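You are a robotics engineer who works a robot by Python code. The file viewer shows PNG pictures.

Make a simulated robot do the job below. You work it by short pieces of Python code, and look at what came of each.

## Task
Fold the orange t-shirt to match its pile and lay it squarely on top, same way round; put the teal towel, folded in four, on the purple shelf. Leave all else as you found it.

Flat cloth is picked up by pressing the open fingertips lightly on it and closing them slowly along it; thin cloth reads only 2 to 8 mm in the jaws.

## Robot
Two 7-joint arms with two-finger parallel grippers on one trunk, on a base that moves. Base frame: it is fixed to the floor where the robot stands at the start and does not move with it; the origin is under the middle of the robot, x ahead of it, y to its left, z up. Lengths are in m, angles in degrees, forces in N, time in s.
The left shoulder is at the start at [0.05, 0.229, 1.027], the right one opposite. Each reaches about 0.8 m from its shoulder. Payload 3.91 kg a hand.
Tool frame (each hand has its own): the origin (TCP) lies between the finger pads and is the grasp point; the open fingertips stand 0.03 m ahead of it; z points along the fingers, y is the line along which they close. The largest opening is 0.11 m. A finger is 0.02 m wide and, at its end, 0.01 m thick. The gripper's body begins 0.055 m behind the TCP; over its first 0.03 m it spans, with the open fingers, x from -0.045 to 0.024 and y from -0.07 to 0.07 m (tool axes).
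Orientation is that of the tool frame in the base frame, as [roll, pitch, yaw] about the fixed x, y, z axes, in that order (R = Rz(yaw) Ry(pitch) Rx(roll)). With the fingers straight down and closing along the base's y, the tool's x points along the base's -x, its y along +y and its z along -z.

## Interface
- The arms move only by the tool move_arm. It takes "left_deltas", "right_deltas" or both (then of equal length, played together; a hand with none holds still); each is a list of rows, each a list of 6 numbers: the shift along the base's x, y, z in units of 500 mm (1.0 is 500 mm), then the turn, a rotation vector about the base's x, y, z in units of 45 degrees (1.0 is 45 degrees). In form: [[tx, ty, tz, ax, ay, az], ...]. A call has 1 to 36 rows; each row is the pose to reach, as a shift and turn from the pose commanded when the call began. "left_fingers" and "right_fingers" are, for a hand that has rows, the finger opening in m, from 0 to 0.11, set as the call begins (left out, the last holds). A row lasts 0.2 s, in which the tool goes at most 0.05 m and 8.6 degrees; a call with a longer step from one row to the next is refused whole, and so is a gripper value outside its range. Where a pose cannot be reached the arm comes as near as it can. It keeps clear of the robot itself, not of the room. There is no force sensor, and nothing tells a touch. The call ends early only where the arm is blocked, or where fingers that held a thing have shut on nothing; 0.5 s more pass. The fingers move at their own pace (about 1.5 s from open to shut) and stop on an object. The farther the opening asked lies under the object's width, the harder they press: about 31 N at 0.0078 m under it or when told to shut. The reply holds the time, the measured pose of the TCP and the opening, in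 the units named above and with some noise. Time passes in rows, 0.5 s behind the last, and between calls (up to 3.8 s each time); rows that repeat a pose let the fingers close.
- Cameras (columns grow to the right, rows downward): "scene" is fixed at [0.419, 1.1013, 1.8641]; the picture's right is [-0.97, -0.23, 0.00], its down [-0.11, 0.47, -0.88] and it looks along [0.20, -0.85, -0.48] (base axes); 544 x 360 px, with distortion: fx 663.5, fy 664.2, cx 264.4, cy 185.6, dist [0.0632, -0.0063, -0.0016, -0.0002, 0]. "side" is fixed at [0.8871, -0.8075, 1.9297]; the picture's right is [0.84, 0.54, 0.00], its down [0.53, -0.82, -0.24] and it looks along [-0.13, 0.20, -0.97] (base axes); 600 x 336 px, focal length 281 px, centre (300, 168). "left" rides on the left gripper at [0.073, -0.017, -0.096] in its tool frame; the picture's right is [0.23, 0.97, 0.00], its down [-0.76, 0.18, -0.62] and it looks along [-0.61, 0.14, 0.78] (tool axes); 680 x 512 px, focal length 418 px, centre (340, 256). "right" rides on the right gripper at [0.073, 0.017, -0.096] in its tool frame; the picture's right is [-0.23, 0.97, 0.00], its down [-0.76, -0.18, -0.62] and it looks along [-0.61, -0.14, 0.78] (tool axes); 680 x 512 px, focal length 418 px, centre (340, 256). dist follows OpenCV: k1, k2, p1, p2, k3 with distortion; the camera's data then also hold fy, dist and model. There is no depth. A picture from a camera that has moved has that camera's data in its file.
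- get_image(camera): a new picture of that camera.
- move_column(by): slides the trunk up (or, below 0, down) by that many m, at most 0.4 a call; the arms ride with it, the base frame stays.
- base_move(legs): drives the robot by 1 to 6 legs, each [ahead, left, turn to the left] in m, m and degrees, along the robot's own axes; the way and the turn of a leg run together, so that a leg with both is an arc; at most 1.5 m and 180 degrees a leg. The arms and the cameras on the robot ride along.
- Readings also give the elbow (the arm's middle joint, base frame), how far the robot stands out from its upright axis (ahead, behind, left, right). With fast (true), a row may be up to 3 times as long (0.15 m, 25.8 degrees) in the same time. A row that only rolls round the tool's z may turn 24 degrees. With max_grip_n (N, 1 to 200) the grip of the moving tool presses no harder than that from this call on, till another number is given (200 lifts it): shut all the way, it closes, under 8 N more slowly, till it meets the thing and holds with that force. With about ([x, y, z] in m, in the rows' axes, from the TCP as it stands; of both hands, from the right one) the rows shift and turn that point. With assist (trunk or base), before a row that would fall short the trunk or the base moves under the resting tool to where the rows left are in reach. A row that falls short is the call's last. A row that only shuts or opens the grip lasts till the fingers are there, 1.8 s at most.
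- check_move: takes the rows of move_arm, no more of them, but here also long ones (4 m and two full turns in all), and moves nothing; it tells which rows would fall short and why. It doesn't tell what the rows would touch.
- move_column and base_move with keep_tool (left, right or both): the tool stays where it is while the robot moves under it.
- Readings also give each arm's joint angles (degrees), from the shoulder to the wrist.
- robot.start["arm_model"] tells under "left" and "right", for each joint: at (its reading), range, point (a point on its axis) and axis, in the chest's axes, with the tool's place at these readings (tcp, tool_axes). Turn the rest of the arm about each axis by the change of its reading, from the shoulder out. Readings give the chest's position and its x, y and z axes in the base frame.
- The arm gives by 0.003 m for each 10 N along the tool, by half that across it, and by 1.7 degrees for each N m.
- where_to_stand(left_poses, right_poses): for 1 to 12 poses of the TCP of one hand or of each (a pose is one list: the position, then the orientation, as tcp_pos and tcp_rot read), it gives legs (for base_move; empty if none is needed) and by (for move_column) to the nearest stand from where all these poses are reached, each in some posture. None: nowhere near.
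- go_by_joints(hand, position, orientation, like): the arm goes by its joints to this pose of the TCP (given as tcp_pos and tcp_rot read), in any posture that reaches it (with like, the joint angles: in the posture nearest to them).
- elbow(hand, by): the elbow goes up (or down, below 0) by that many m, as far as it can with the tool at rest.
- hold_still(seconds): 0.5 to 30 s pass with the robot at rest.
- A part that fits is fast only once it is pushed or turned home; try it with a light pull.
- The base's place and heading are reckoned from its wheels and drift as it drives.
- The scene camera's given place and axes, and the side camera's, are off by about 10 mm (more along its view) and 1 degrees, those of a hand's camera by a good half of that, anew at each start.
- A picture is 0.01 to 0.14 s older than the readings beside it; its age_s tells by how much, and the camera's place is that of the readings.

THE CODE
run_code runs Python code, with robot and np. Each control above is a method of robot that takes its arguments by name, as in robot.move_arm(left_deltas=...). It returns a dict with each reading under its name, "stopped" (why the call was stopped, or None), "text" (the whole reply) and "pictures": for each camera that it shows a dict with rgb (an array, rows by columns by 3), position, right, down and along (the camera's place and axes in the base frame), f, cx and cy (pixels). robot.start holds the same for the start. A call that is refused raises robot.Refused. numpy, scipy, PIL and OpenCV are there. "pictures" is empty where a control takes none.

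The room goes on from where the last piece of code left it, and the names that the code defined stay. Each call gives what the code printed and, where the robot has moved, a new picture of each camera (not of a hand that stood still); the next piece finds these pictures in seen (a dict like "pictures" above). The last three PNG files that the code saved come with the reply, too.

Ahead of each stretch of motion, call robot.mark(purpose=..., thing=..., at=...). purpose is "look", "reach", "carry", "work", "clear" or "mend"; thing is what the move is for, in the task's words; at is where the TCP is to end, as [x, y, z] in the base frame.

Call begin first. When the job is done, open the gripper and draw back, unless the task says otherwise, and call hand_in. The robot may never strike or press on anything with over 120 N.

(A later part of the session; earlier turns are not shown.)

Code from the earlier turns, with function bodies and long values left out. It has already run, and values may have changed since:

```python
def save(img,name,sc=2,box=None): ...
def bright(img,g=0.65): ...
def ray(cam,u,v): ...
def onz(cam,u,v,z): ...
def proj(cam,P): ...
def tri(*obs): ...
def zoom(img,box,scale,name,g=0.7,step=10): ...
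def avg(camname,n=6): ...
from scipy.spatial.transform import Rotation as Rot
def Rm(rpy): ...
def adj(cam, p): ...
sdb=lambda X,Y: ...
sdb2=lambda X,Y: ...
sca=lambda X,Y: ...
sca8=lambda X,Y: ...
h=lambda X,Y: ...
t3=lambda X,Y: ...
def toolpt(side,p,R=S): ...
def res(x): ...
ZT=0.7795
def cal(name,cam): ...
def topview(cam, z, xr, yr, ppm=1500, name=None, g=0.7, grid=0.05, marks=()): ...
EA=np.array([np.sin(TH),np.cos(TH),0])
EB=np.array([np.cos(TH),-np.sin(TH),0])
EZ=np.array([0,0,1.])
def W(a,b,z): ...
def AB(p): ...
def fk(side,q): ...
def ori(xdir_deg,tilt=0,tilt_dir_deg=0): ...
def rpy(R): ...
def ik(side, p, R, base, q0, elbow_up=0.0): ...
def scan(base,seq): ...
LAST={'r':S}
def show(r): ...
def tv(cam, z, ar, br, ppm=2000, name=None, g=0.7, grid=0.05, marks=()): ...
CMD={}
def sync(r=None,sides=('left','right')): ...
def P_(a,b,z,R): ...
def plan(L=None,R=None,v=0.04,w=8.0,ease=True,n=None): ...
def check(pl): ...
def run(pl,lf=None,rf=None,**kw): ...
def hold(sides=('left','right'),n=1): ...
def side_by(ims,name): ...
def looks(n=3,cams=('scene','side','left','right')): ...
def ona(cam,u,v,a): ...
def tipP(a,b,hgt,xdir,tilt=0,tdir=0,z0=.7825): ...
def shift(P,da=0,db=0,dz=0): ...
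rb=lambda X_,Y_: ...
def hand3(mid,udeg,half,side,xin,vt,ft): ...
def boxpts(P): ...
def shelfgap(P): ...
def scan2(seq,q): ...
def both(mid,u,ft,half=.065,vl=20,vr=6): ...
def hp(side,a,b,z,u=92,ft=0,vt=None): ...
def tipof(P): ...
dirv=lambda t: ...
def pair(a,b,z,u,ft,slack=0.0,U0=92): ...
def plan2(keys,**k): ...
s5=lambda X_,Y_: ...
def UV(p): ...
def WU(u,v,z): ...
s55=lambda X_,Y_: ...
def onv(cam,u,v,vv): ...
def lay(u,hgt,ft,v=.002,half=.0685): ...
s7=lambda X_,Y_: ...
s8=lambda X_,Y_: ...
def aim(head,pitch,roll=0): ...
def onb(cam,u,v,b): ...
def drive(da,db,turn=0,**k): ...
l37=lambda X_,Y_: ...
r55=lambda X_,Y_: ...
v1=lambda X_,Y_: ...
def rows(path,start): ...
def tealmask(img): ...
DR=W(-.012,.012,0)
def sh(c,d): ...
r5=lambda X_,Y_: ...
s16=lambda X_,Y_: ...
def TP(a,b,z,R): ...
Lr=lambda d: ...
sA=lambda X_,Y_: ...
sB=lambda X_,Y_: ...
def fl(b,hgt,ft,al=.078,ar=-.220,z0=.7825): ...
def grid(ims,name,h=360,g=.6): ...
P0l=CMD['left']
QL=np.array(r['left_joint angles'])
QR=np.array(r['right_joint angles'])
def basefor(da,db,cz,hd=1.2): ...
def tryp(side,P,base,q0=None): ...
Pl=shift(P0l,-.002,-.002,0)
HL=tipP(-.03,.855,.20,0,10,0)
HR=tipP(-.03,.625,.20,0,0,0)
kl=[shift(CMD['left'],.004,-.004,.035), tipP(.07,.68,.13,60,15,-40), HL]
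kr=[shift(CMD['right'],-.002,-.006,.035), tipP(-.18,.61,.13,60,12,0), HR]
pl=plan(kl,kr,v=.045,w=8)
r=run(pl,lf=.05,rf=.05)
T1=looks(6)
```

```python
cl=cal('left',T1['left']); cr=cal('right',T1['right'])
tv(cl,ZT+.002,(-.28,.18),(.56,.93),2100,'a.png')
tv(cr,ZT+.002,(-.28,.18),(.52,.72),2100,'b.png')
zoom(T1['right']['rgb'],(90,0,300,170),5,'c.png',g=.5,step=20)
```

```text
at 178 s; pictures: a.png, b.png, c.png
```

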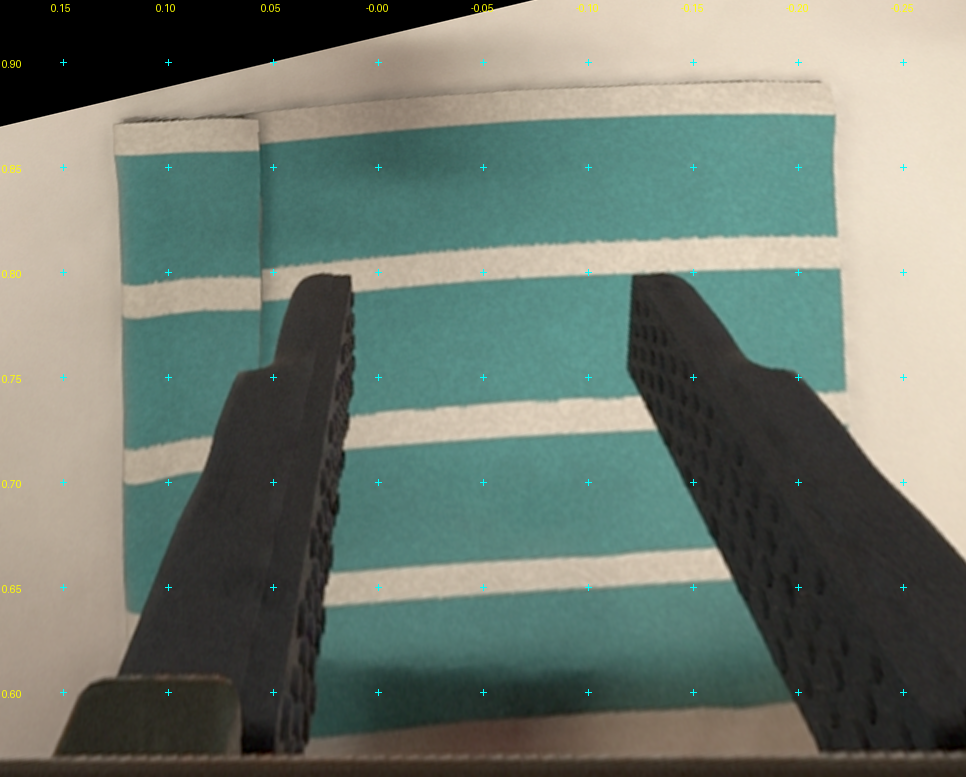

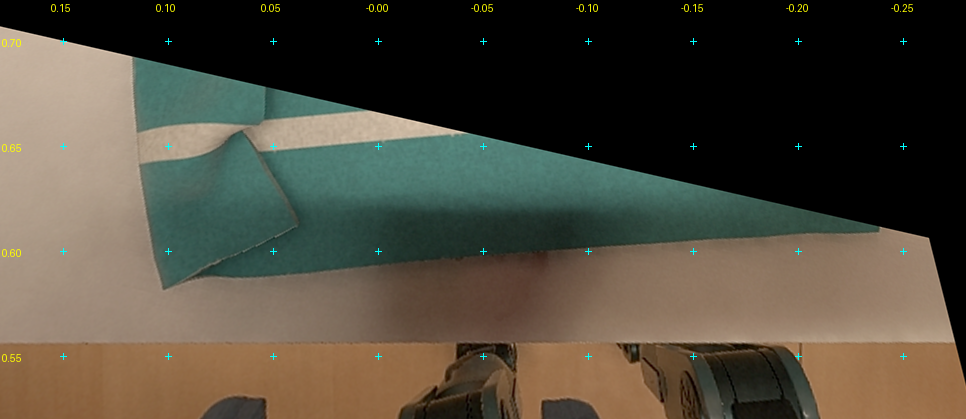

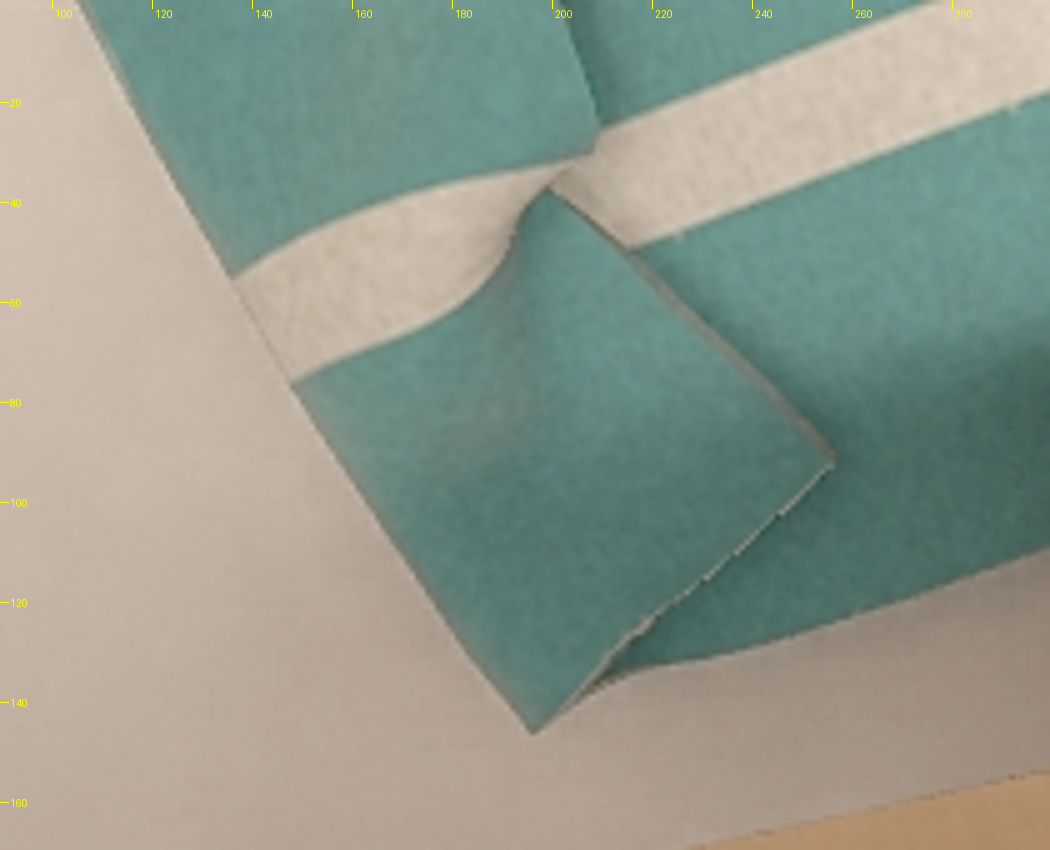

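```python
GL=tipP(-.014,.860,0,3.5,0,0); GR=tipP(-.031,.622,0,3.5,0,0)
robot.mark(purpose='reach',thing='teal towel',at=list(map(float,GR[0])))
r=show(robot.move_column(by=-.11)); sync()
kl=[shift(GL,0,0,.03)]; kr=[shift(GR,0,0,.03)]
pl=plan(kl,kr,v=.03,w=6); c=check(pl)
c=check(plan([shift(GL,0,0,-.003)],[shift(GR,0,0,-.003)]))
T2=looks(4,('left','right'))
tv(cal('left',T2['left']),ZT+.002,(-.28,.18),(.70,.93),2100,'a.png')
tv(cal('right',T2['right']),ZT+.002,(-.28,.18),(.52,.72),2100,'b.png')
```

```text
t 179.5 stopped None base [0.2273, -0.1907, 1.2] chest [0.2265, -0.192, 1.1557]
  left ab [-0.0306  0.85    0.903 ] rot [179.9, -9.9, -8.0] w 0.0499 q [91.9, 3.9, -110.1, 51.5, -82.0, 67.8, 38.4] el [0.13 0.57 1.16]
  right ab [-0.0299  0.6247  0.9035] rot [179.7, -0.1, -7.9] w 0.0505 q [78.5, 3.9, -88.8, 91.2, -101.5, 90.9, 96.0] el [-0.33  0.64  1.09]
4 rows: left hand would fall short: row 4 (row 4: the arm is stretched; short by 0.003 m and 0.0 degrees; the last pose is in reach with the trunk moved by -0.05 m; with assist the robot looks for a place from which the rows are in reach)
4 rows: left hand would fall short: row 4 (row 4: the arm is stretched; short by 0.015 m and 2.0 degrees; the last pose is in reach with the trunk moved by -0.1 m; with assist the robot looks for a place from which the rows are in reach)
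at 179 s; pictures: scene, right, left, side, a.png, b.png
```

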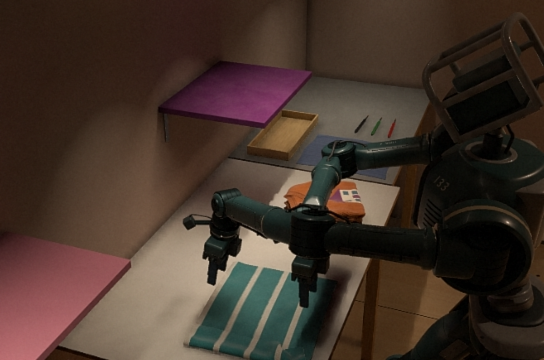

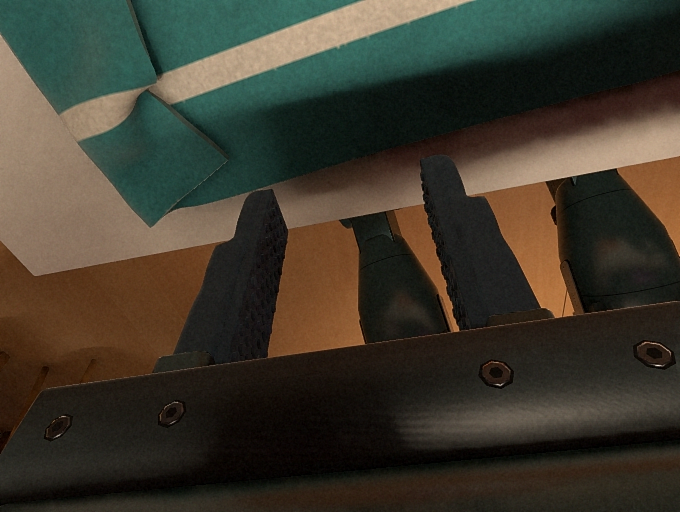

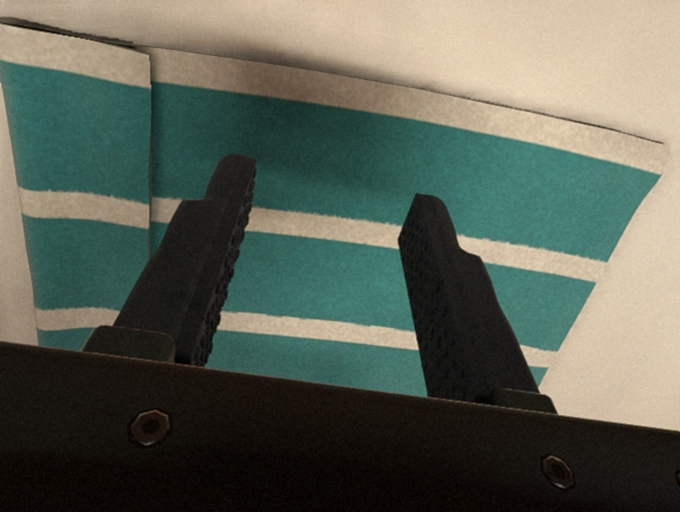

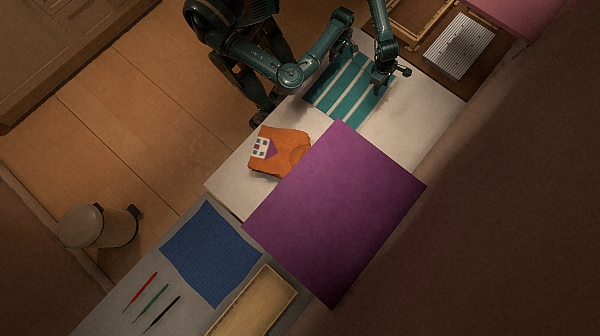

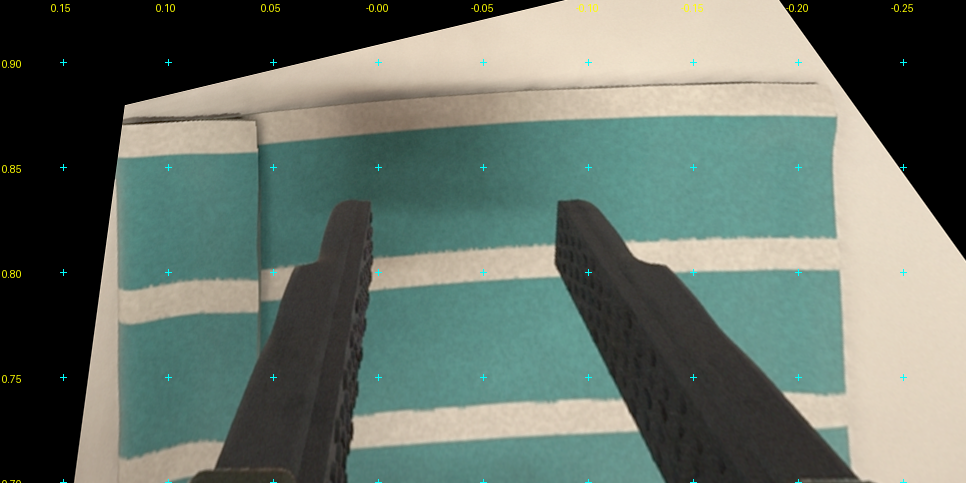

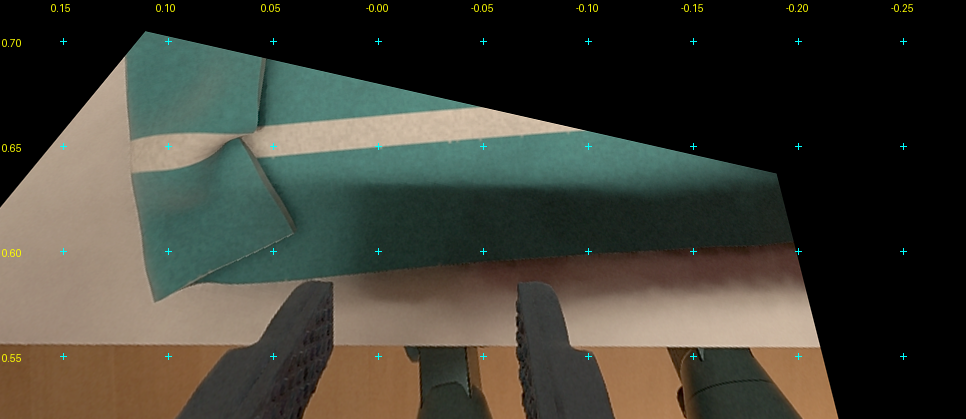

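```python
r=LAST['r']; QL=np.array(r['left_joint angles']); QR=np.array(r['right_joint angles'])
def rot_(P,axis,deg): return Rot.from_rotvec(axis*np.radians(deg)).as_matrix()
def side_pair(a,b,hgt,phi,ft,half=.119,vl=10,vr=0,z0=.7825):
    """pair axis right->left = dirv(phi); ft>0: fingers lean toward dirv(phi-90)"""
    out=[]
    for sg,vt in((1,vl),(-1,vr)):
        R=ori(phi,vt,phi); R=Rot.from_rotvec(np.cross(-EZ,dirv(phi-90))*np.radians(ft)).as_matrix()@R
        out.append((W(a,b,z0+hgt)+sg*half*dirv(phi)-.03*R[:,2],R))
    return out
for cz in (1.155,1.10):
  b=basefor(0,0,cz); print('cz',cz)
  for args in [(-.022,.741,0,3.5,0),(-.022,.72,.22,3.5,0),(-.12,.71,.2,0,0),(.05,.71,.015,0,15),(.03,.71,.015,0,10),(-.15,.71,.015,0,-15),(-.12,.71,.015,0,-20),(.05,.71,.2,0,0),(-.10,.83,.2,90,10),(-.10,.63,.015,90,25)]:
    Pl,Pr=side_pair(*args); ql,el,_=tryp('left',Pl,b); qr,er,_=tryp('right',Pr,b)
    print(args,'L %.0f'%el,ql.round().astype(int),'R %.0f'%er,qr.round().astype(int))
```

```text
cz 1.155
(-0.022, 0.741, 0, 3.5, 0) L 0 [  75    2  -94   40 -103   68   36] R 0 [  76    3 -102   86 -103   77   93]
(-0.022, 0.72, 0.22, 3.5, 0) L 0 [102  10 -99  60 -84  83  44] R 0 [ 112    3 -100   96  -69   80   95]
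(-0.12, 0.71, 0.2, 0, 0) L 0 [ 99  -4 -97  53 -86  82  47] R 0 [ 111   19 -102  115  -73   78  101]
(0.05, 0.71, 0.015, 0, 15) L 0 [ 73  24 -87  60 -93  63  26] R 4 [  66  -23  -90   56 -114  100   89]
(0.03, 0.71, 0.015, 0, 10) L 0 [ 74  20 -90  61 -97  65  33] R 0 [  76  -16 -102   68  -99   88   96]
(-0.15, 0.71, 0.015, 0, -15) L 11 [  73  -23  -90   27 -121   80   43] R 0 [  65   37  -93  121 -118   70   95]
(-0.12, 0.71, 0.015, 0, -20) L 6 [  72  -23  -90   25 -125   83   42] R 0 [  62   35  -91  119 -120   67   95]
(0.05, 0.71, 0.2, 0, 0) L 0 [100  21 -99  68 -86  81  37] R 0 [106 -11 -98  79 -72  83  97]
(-0.1, 0.83, 0.2, 90, 10) L 0 [ 102   11 -103   64  -89   85  134] R 0 [ 103   31 -101   84  -88   82  -28]
(-0.1, 0.63, 0.015, 90, 25) L 0 [  49   34  -81  122 -153   97  163] R 0 [  77   35 -114  129 -142   84   25]
cz 1.1
(-0.022, 0.741, 0, 3.5, 0) L 0 [ 81   5 -95  48 -99  72  39] R 0 [  85    3 -102   91  -95   78   94]
(-0.022, 0.72, 0.22, 3.5, 0) L 0 [ 108    8 -100   56  -78   87   41] R 0 [114   4 -93  92 -66  88  93]
(-0.12, 0.71, 0.2, 0, 0) L 0 [105  -5 -97  49 -80  86  45] R 0 [117  20 -98 112 -66  83  98]
(0.05, 0.71, 0.015, 0, 15) L 0 [ 79  26 -88  65 -90  67  29] R 1 [  75  -23  -90   59 -104  102   92]
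(0.03, 0.71, 0.015, 0, 10) L 0 [ 81  22 -91  66 -93  69  35] R 0 [  86  -16 -102   72  -89   88   97]
(-0.15, 0.71, 0.015, 0, -15) L 4 [  79  -23  -90   28 -116   86   43] R 0 [  76   38  -94  125 -109   71   98]
(-0.12, 0.71, 0.015, 0, -20) L 0 [  81  -22  -99   29 -110   86   43] R 0 [  72   35  -91  123 -111   69   98]
(0.05, 0.71, 0.2, 0, 0) L 0 [ 106   19 -100   65  -80   84   35] R 0 [114 -12 -97  76 -64  85  94]
(-0.1, 0.83, 0.2, 90, 10) L 0 [ 109   10 -105   61  -83   88  131] R 0 [ 110   30 -102   81  -81   85  -31]
(-0.1, 0.63, 0.015, 90, 25) L 0 [  61   35  -83  127 -142  101  168] R 0 [  89   35 -113  135 -131   84   26]
at 179 s; pictures: none, as the robot has not moved
```

```python
GL=tipP(-.014,.859,-.001,3.5,10,3.5); GR=tipP(-.030,.620,-.002,3.5,0,0)
pl=plan([shift(GL,0,0,.015),GL],[shift(GR,0,0,.015),GR],v=.018,w=6); c=check(pl)
if 'every row' in c['text']:
    r=run(pl)
    print(AB(tipof((np.array(r['left_tcp_pos']),Rm(r['left_tcp_rot'])))),AB(tipof((np.array(r['right_tcp_pos']),Rm(r['right_tcp_rot'])))))
```

```text
7 rows: every row is in reach
t 181.4 stopped None base [0.2273, -0.1907, 1.2] chest [0.2256, -0.1921, 1.1556]
  left ab [-0.0143  0.8538  0.8132] rot [180.0, -10.2, -4.6] w 0.0499 q [81.7, 0.9, -112.4, 41.2, -84.8, 60.7, 37.0] el [0.11 0.57 1.1 ]
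  right ab [-0.0302  0.6202  0.8131] rot [180.0, 0.0, -5.0] w 0.0493 q [70.5, 3.0, -95.9, 86.0, -109.1, 82.1, 91.3] el [-0.33  0.63  1.05]
  err left [-0.   0.   2.2] mm 0.2 deg
  err right [ 0.1 -0.2  2.6] mm 0.4 deg
[-0.014   0.8591  0.7837] [-0.0302  0.6202  0.7831]
at 181 s; pictures: scene, right, left, side
```

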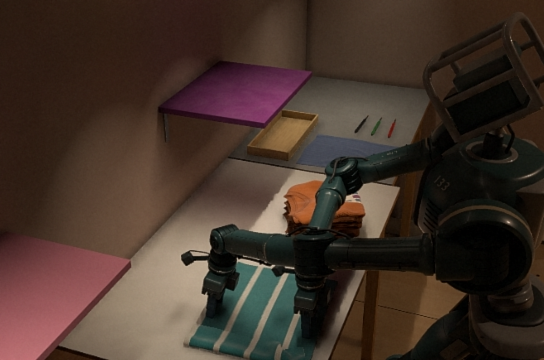

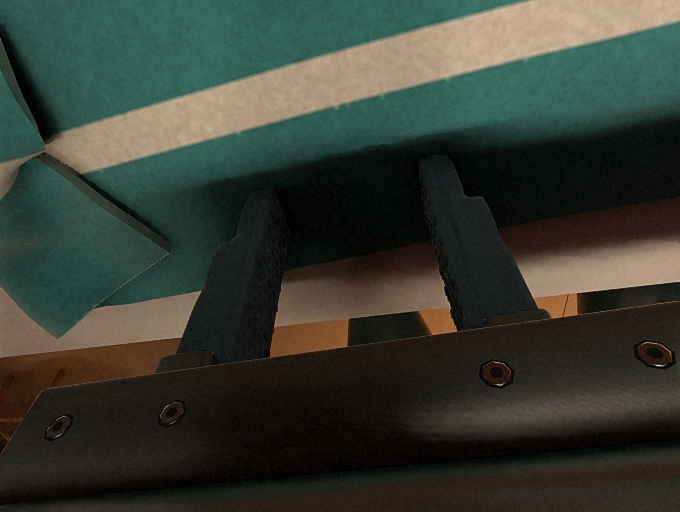

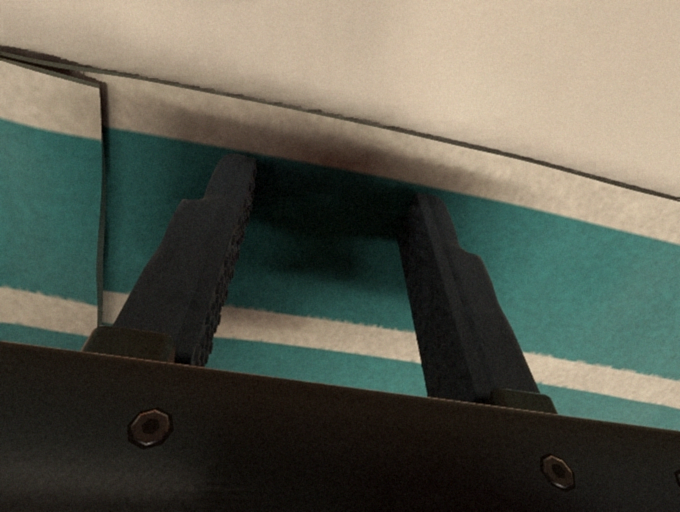

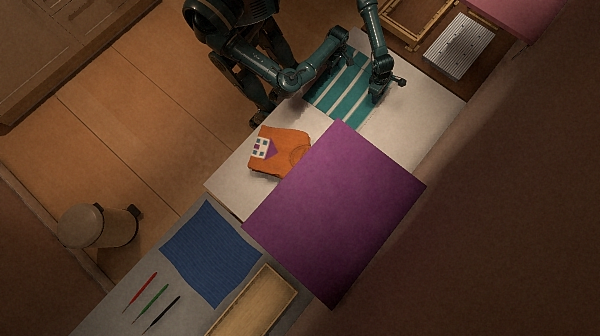

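```python
robot.mark(purpose='work',thing='teal towel',at=list(map(float,GR[0])))
r=run(hold(n=5),lf=0,rf=0)
T3=looks(3,('left','right','side'))
grid([T3['left']['rgb'],T3['right']['rgb']],'a.png',512,g=.5)
```

```text
t 187.4 stopped None base [0.2273, -0.1907, 1.2] chest [0.2256, -0.1923, 1.1554]
  left ab [-0.0155  0.8537  0.8142] rot [-180.0, -10.4, -4.7] w 0.0072 q [81.9, 1.0, -112.4, 41.7, -85.0, 60.7, 37.4] el [0.11 0.57 1.1 ]
  right ab [-0.0302  0.6197  0.813 ] rot [-179.7, -0.1, -4.7] w 0.0063 q [70.5, 3.2, -95.9, 86.3, -109.2, 81.9, 91.1] el [-0.33  0.63  1.05]
  err left [-0.2 -1.2  3.2] mm 0.4 deg
  err right [-0.4 -0.1  2.5] mm 0.3 deg
at 187 s; pictures: scene, right, left, side, a.png
```

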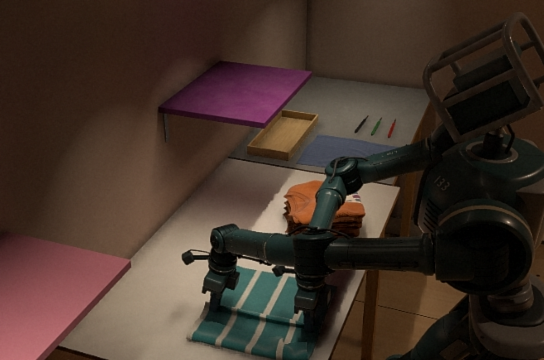

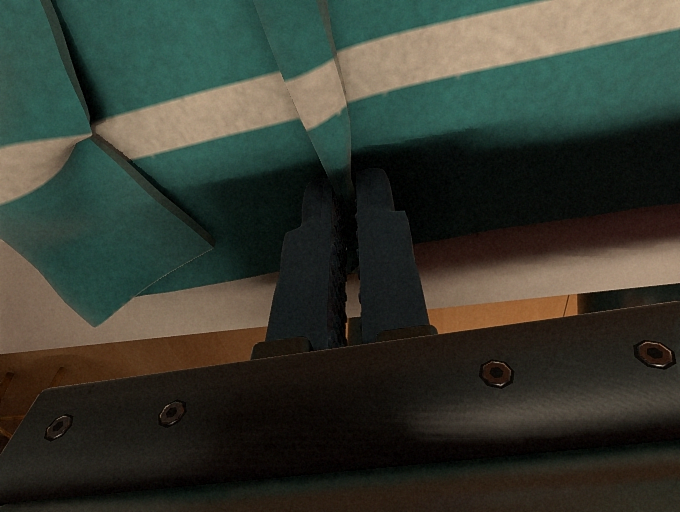

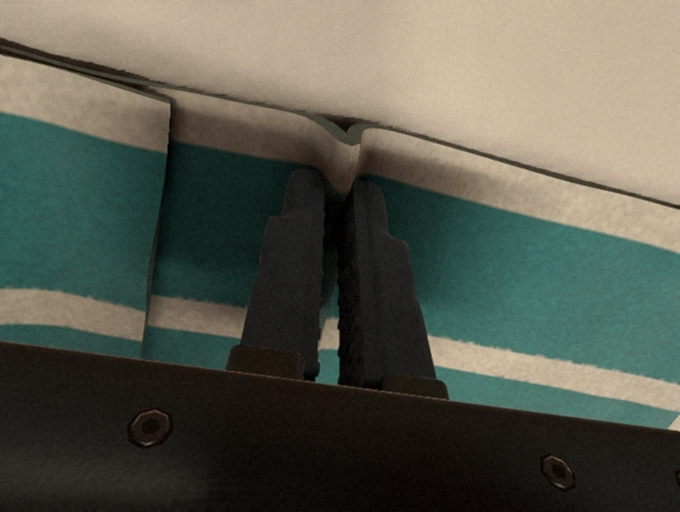

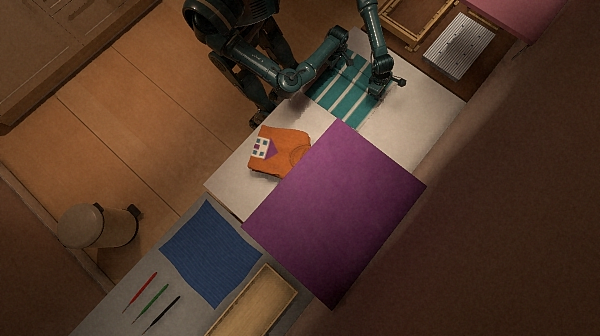

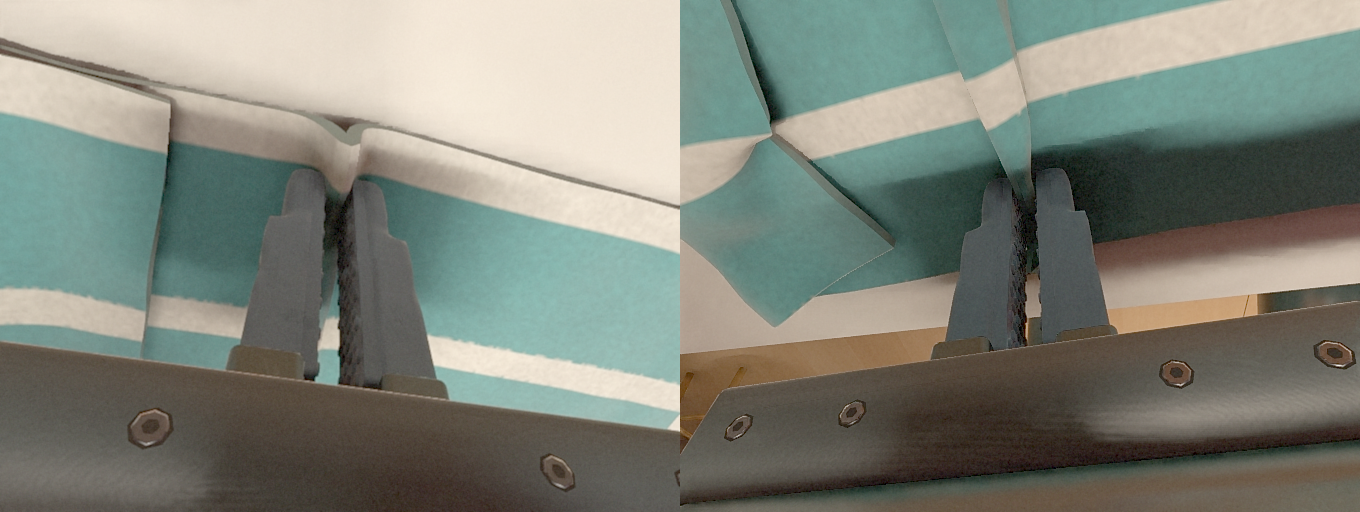

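```python
sp=lambda a,b,h,phi=0,ft=0: side_pair(a,b,h,phi,ft,half=.1198)
ks=[sp(-.023,.7395,.04,3.7),sp(-.05,.738,.13,2.5),sp(-.11,.733,.205,1,-2),sp(-.175,.728,.228,0,-4)]
pl=plan2(ks,v=.03,w=6); c=check(pl)
robot.mark(purpose='work',thing='teal towel',at=list(map(float,ks[-1][1][0])))
if 'every row' in c['text']:
    r=run(pl)
    T4=looks(4)
    zoom(T4['scene']['rgb'],(150,130,400,360),4,'a.png',g=.55,step=20)
    grid([T4['left']['rgb'],T4['right']['rgb']],'b.png',512,g=.5)
    zoom(T4['side']['rgb'],(270,20,410,150),7,'c.png',g=.55,step=20)
```

```text
12 rows: left hand would fall short: row 12 (row 12: joint 2 at its end (1 is at the shoulder); short by 0.005 m and 0.0 degrees; the last pose is in reach with the trunk moved by 0.05 m; with assist the robot looks for a place from which the rows are in reach)
at 187 s; pictures: scene, side
```

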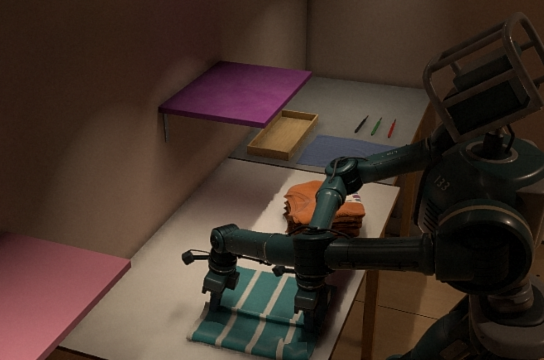

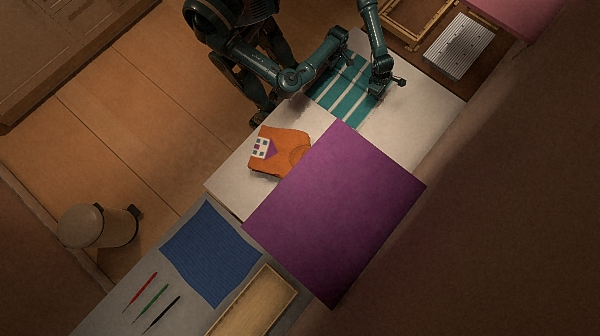

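```python
ks=[sp(-.023,.7395,.04,3.7),sp(-.05,.736,.13,2.5),sp(-.11,.728,.205,1,2),sp(-.17,.722,.228,0,4)]
pl=plan2(ks,v=.03,w=6); c=check(pl)
robot.mark(purpose='work',thing='teal towel',at=list(map(float,ks[-1][1][0])))
if 'every row' in c['text']:
    r=run(pl)
    T4=looks(4)
    zoom(T4['scene']['rgb'],(150,130,400,360),4,'a.png',g=.55,step=20)
    grid([T4['left']['rgb'],T4['right']['rgb']],'b.png',512,g=.5)
    zoom(T4['side']['rgb'],(270,20,410,150),7,'c.png',g=.55,step=20)
```

```text
12 rows: every row is in reach
t 190.3 stopped None base [0.2273, -0.1907, 1.2] chest [0.2267, -0.1922, 1.1561]
  left ab [-0.168   0.8363  1.0394] rot [176.1, -10.2, -7.3] w 0.0046 q [102.2, -13.6, -100.9, 38.4, -76.0, 80.7, 42.6] el [0.03 0.57 1.21]
  right ab [-0.1683  0.6019  1.0404] rot [176.2, 0.1, -8.1] w 0.0061 q [96.8, 26.8, -82.6, 117.0, -78.9, 100.2, 100.4] el [-0.45  0.64  1.19]
  err left [-0.3 -0.  -0.6] mm 0.3 deg
  err right [-0.4 -0.3 -0. ] mm 0.2 deg
at 193 s; pictures: scene, right, left, side, a.png, b.png, c.png
```

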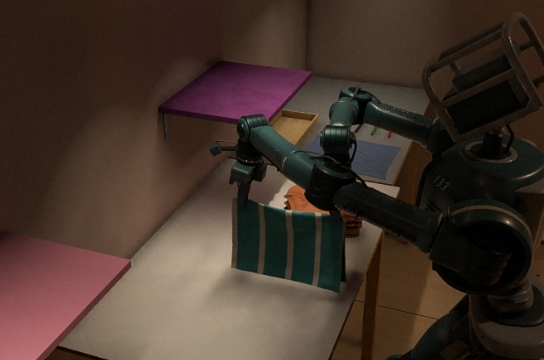

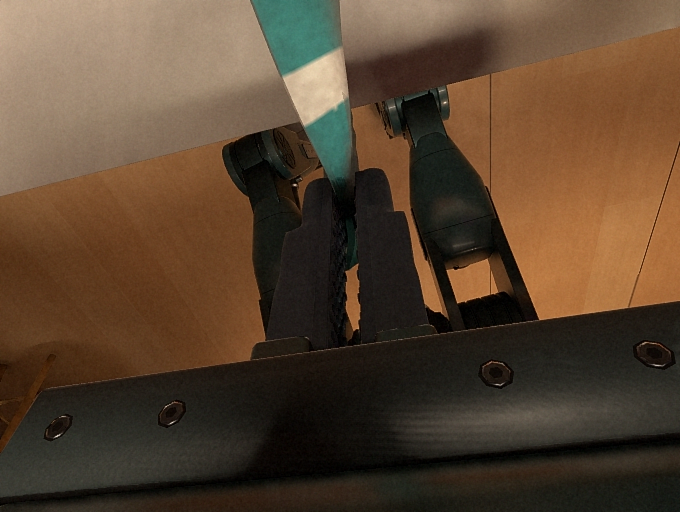

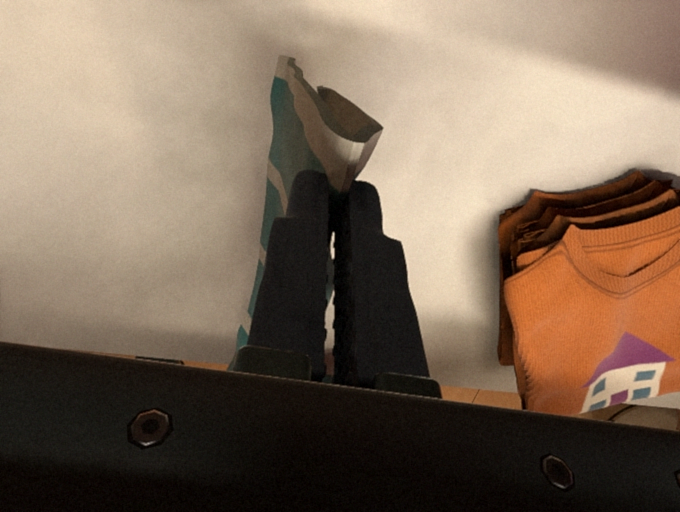

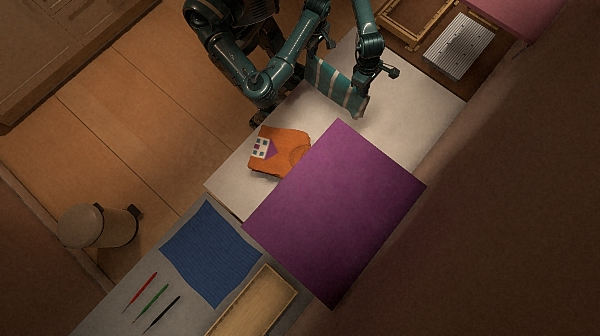

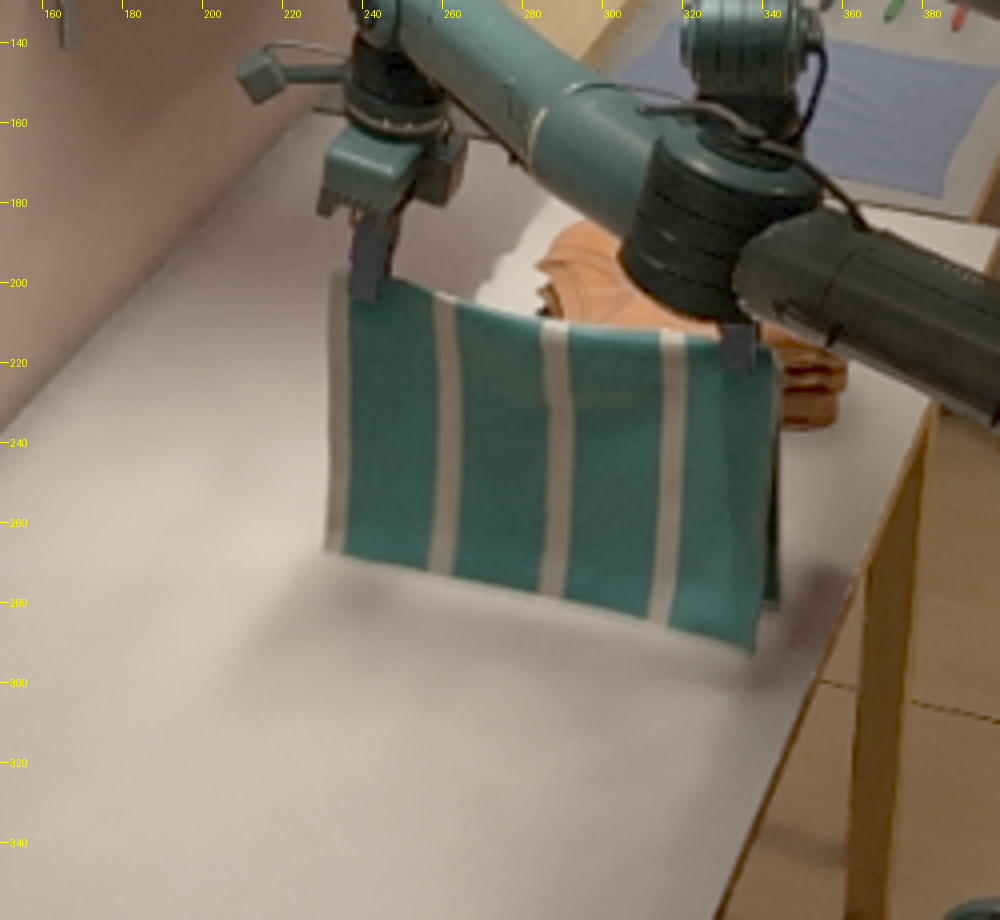

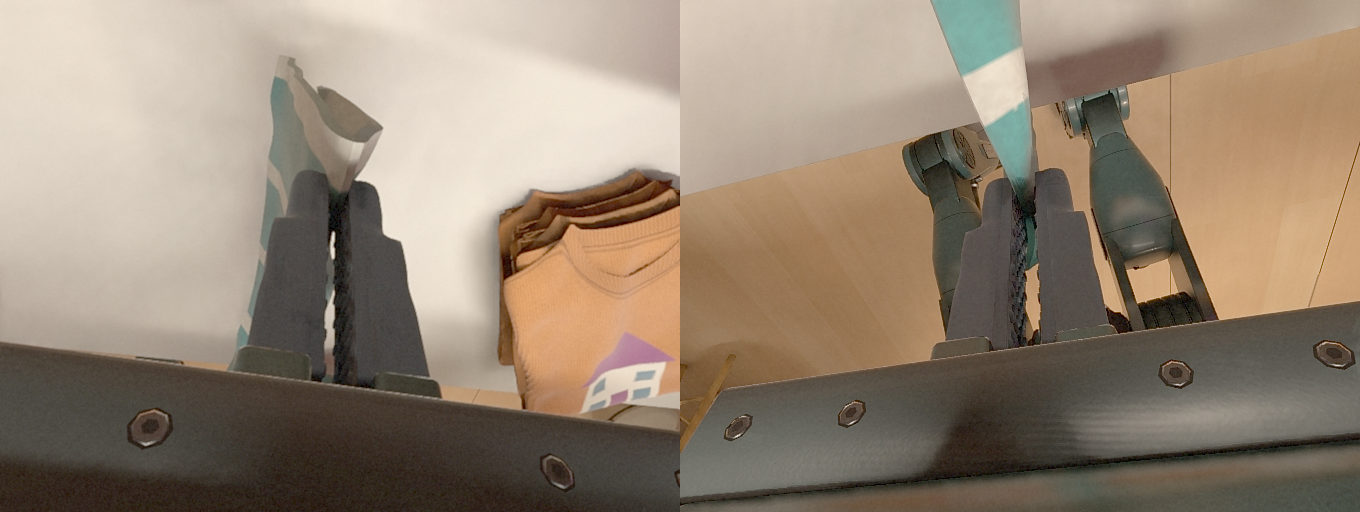

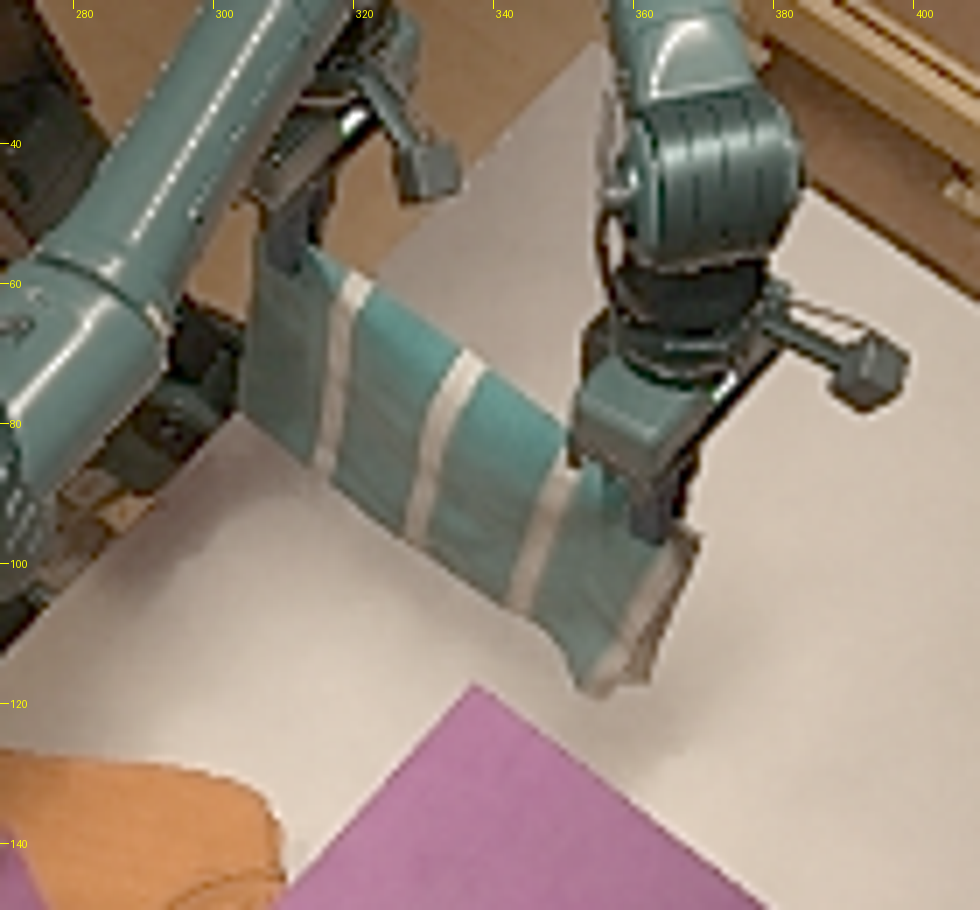

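```python
T4=looks(8)
s1=cal('scene',T4['scene']); s2=cal('side',T4['side']); l1=cal('left',T4['left'])
sc_=dict(s1); sc_['position']=np.array(s1['position'])+DR; sd_=dict(s2); sd_['position']=np.array(s2['position'])+DR
for nm,obs in (('far +a',[(sc_,230.5,267),(l1,280,56),(sd_,362,117)]),('far -a',[(l1,320,88),(sd_,354.5,119)]),('near -a',[(sc_,344,281),(sd_,304,79)]),('near +a',[(sc_,338,293),(l1,236,352)])):
    p,e=tri(*obs); print(nm,AB(p),np.round(e,4))
print(AB(onb(sc_,338,293,.578)),AB(onb(sc_,230.5,267,.87)))
zoom(T4['left']['rgb'],(200,30,420,380),2.8,'a.png',g=.6,step=20)
```

```text
far +a [-0.1464  0.8667  0.8189] [0.0037 0.0016 0.0025]
far -a [-0.1768  0.8491  0.8205] [0.0023 0.0023]
near -a [-0.1768  0.5694  0.8323] [0.0022 0.0022]
near +a [-0.1498  0.582   0.8068] [0.0044 0.0044]
[ 0.5515 -0.2268  0.8138] [ 0.8409 -0.2662  0.8197]
at 193 s; pictures: a.png
```

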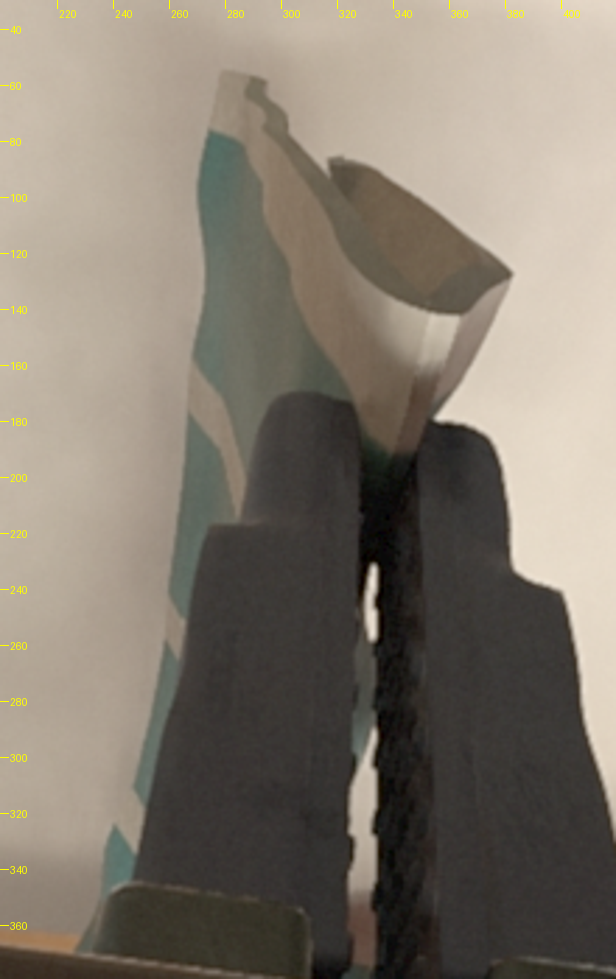

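```python
ks=[sp(-.162,.724,.211,0,5),sp(-.125,.726,.188,0,7),sp(-.075,.728,.150,0,9),sp(-.025,.728,.095,0,10),sp(.015,.728,.045,0,11),sp(.042,.728,.013,0,11)]
pl=plan2(ks,v=.022,w=6); c=check(pl)
robot.mark(purpose='work',thing='teal towel',at=list(map(float,ks[-1][1][0])))
def tcam(L,n):
    c=dict(cal(n,L[n]))
    if n in('scene','side'): c['position']=np.array(c['position'])+DR
    return c
if 'every row' in c['text']:
    r=run(pl)
    T5=looks(4)
    tv(tcam(T5,'side'),ZT+.004,(-.30,.2),(.52,.95),1700,'a.png')
    grid([T5['left']['rgb'],T5['right']['rgb']],'b.png',512,g=.5)
    zoom(T5['scene']['rgb'],(170,220,370,360),5,'c.png',g=.55,step=20)
```

```text
16 rows: every row is in reach
t 196.9 stopped None base [0.2273, -0.1908, 1.2] chest [0.2265, -0.1924, 1.1562]
  left ab [0.0474 0.8423 0.8243] rot [168.9, -10.2, -6.2] w 0.0046 q [80.8, 17.3, -104.2, 53.1, -81.2, 57.1, 25.7] el [0.2  0.55 1.1 ]
  right ab [0.0468 0.6087 0.8239] rot [169.3, -0.1, -8.2] w 0.006 q [76.3, -20.4, -103.3, 58.1, -96.7, 86.8, 90.0] el [-0.21  0.59  1.08]
  err left [-0.3 -0.2 -0.2] mm 0.4 deg
  err right [ 0.4 -0.9 -1. ] mm 0.3 deg
at 197 s; pictures: scene, right, left, side, a.png, b.png, c.png
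```

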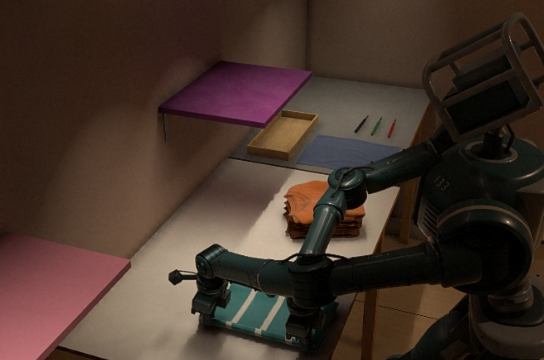

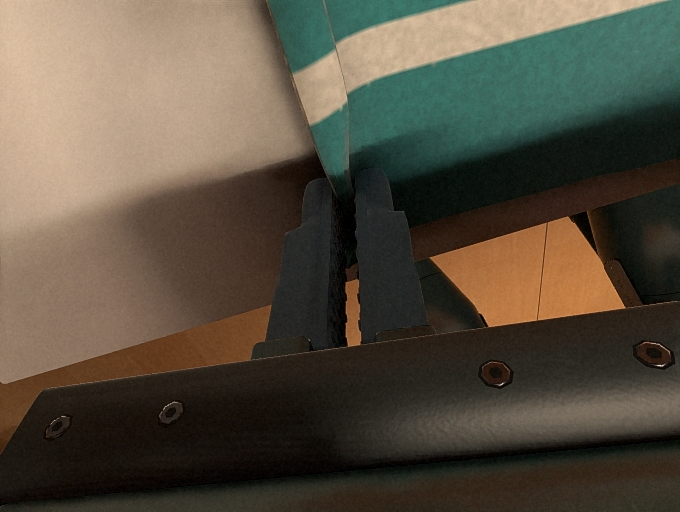

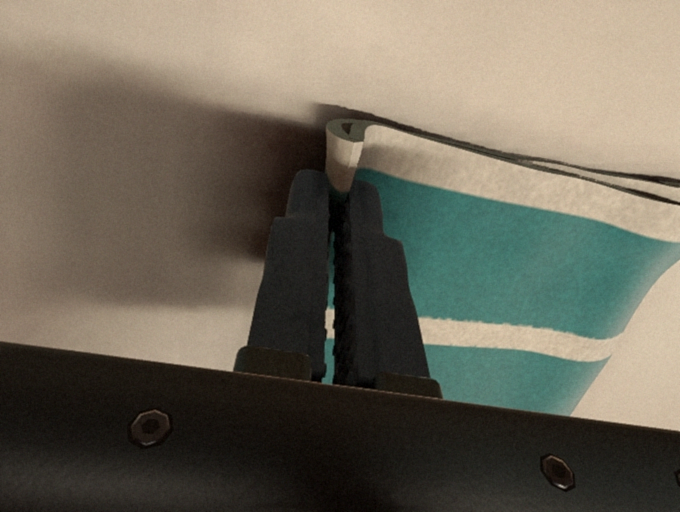

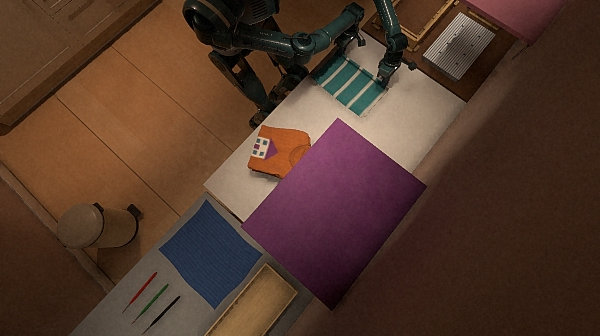

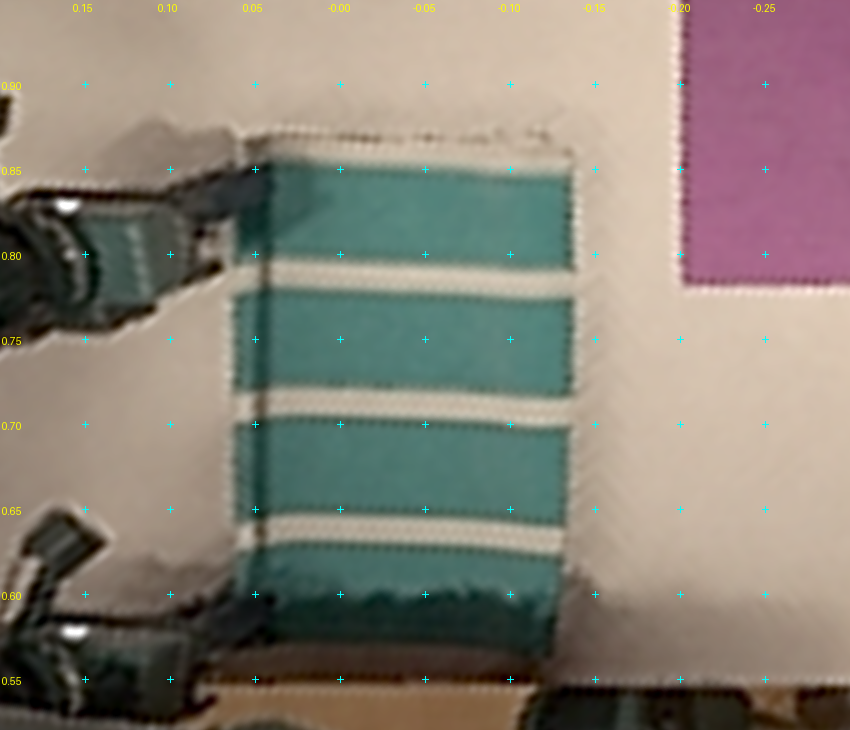

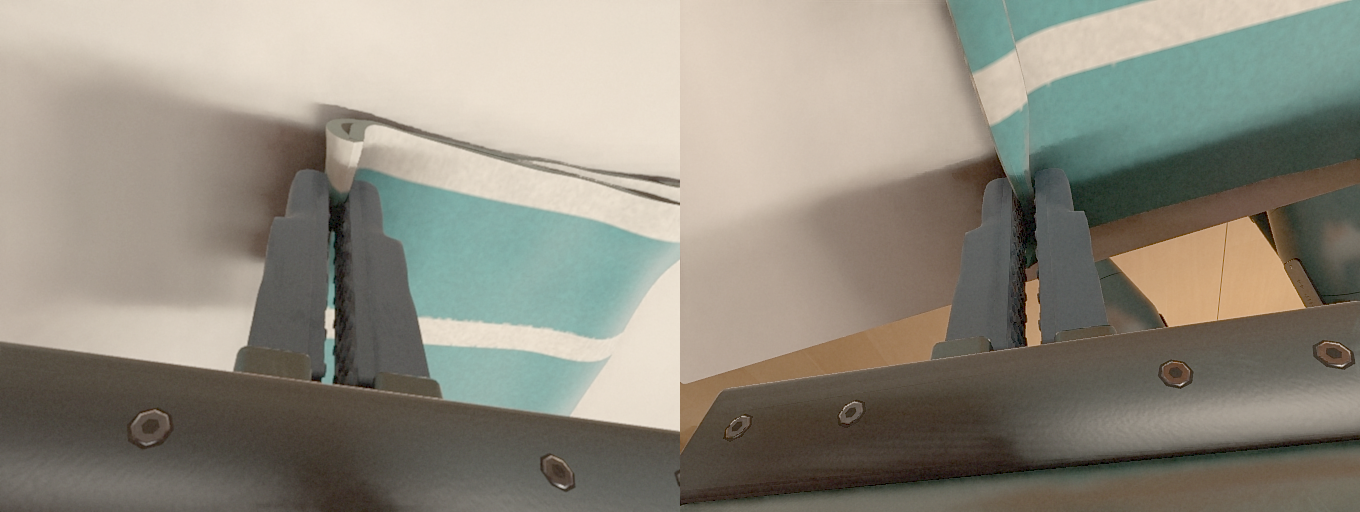

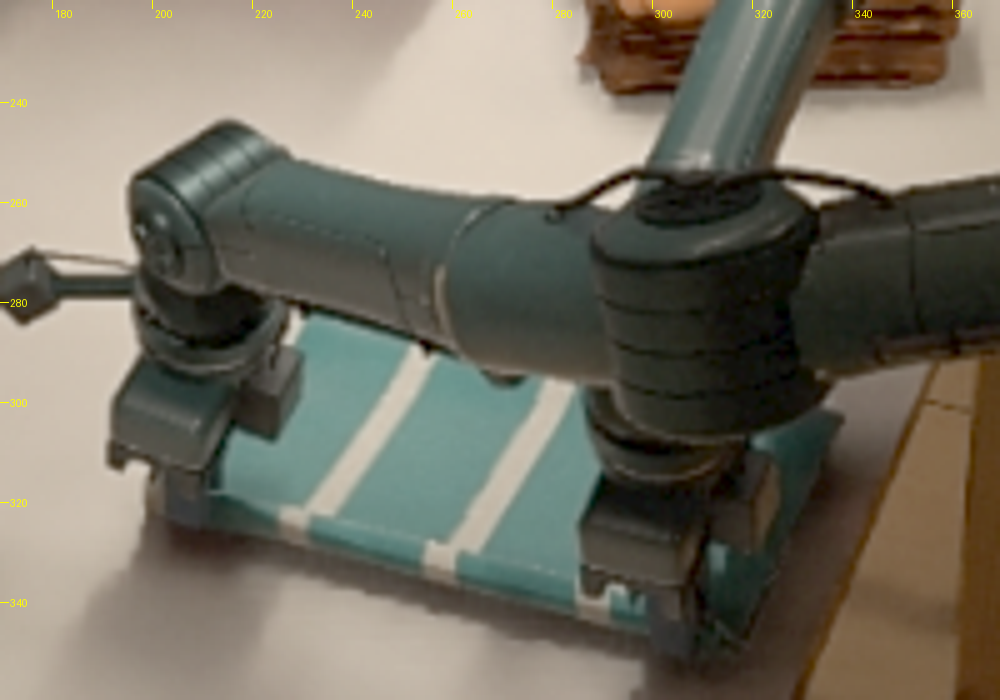

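```python
T5=looks(12)
zoom(T5['left']['rgb'],(460,130,680,430),3.2,'a.png',g=.8,step=20)
zoom(T5['side']['rgb'],(300,40,400,130),10,'b.png',g=.6,step=10)
tv(tcam(T5,'left'),ZT+.004,(-.20,.1),(.68,.93),3000,'c.png',g=.8)
```

```text
at 197 s; pictures: a.png, b.png, c.png
```

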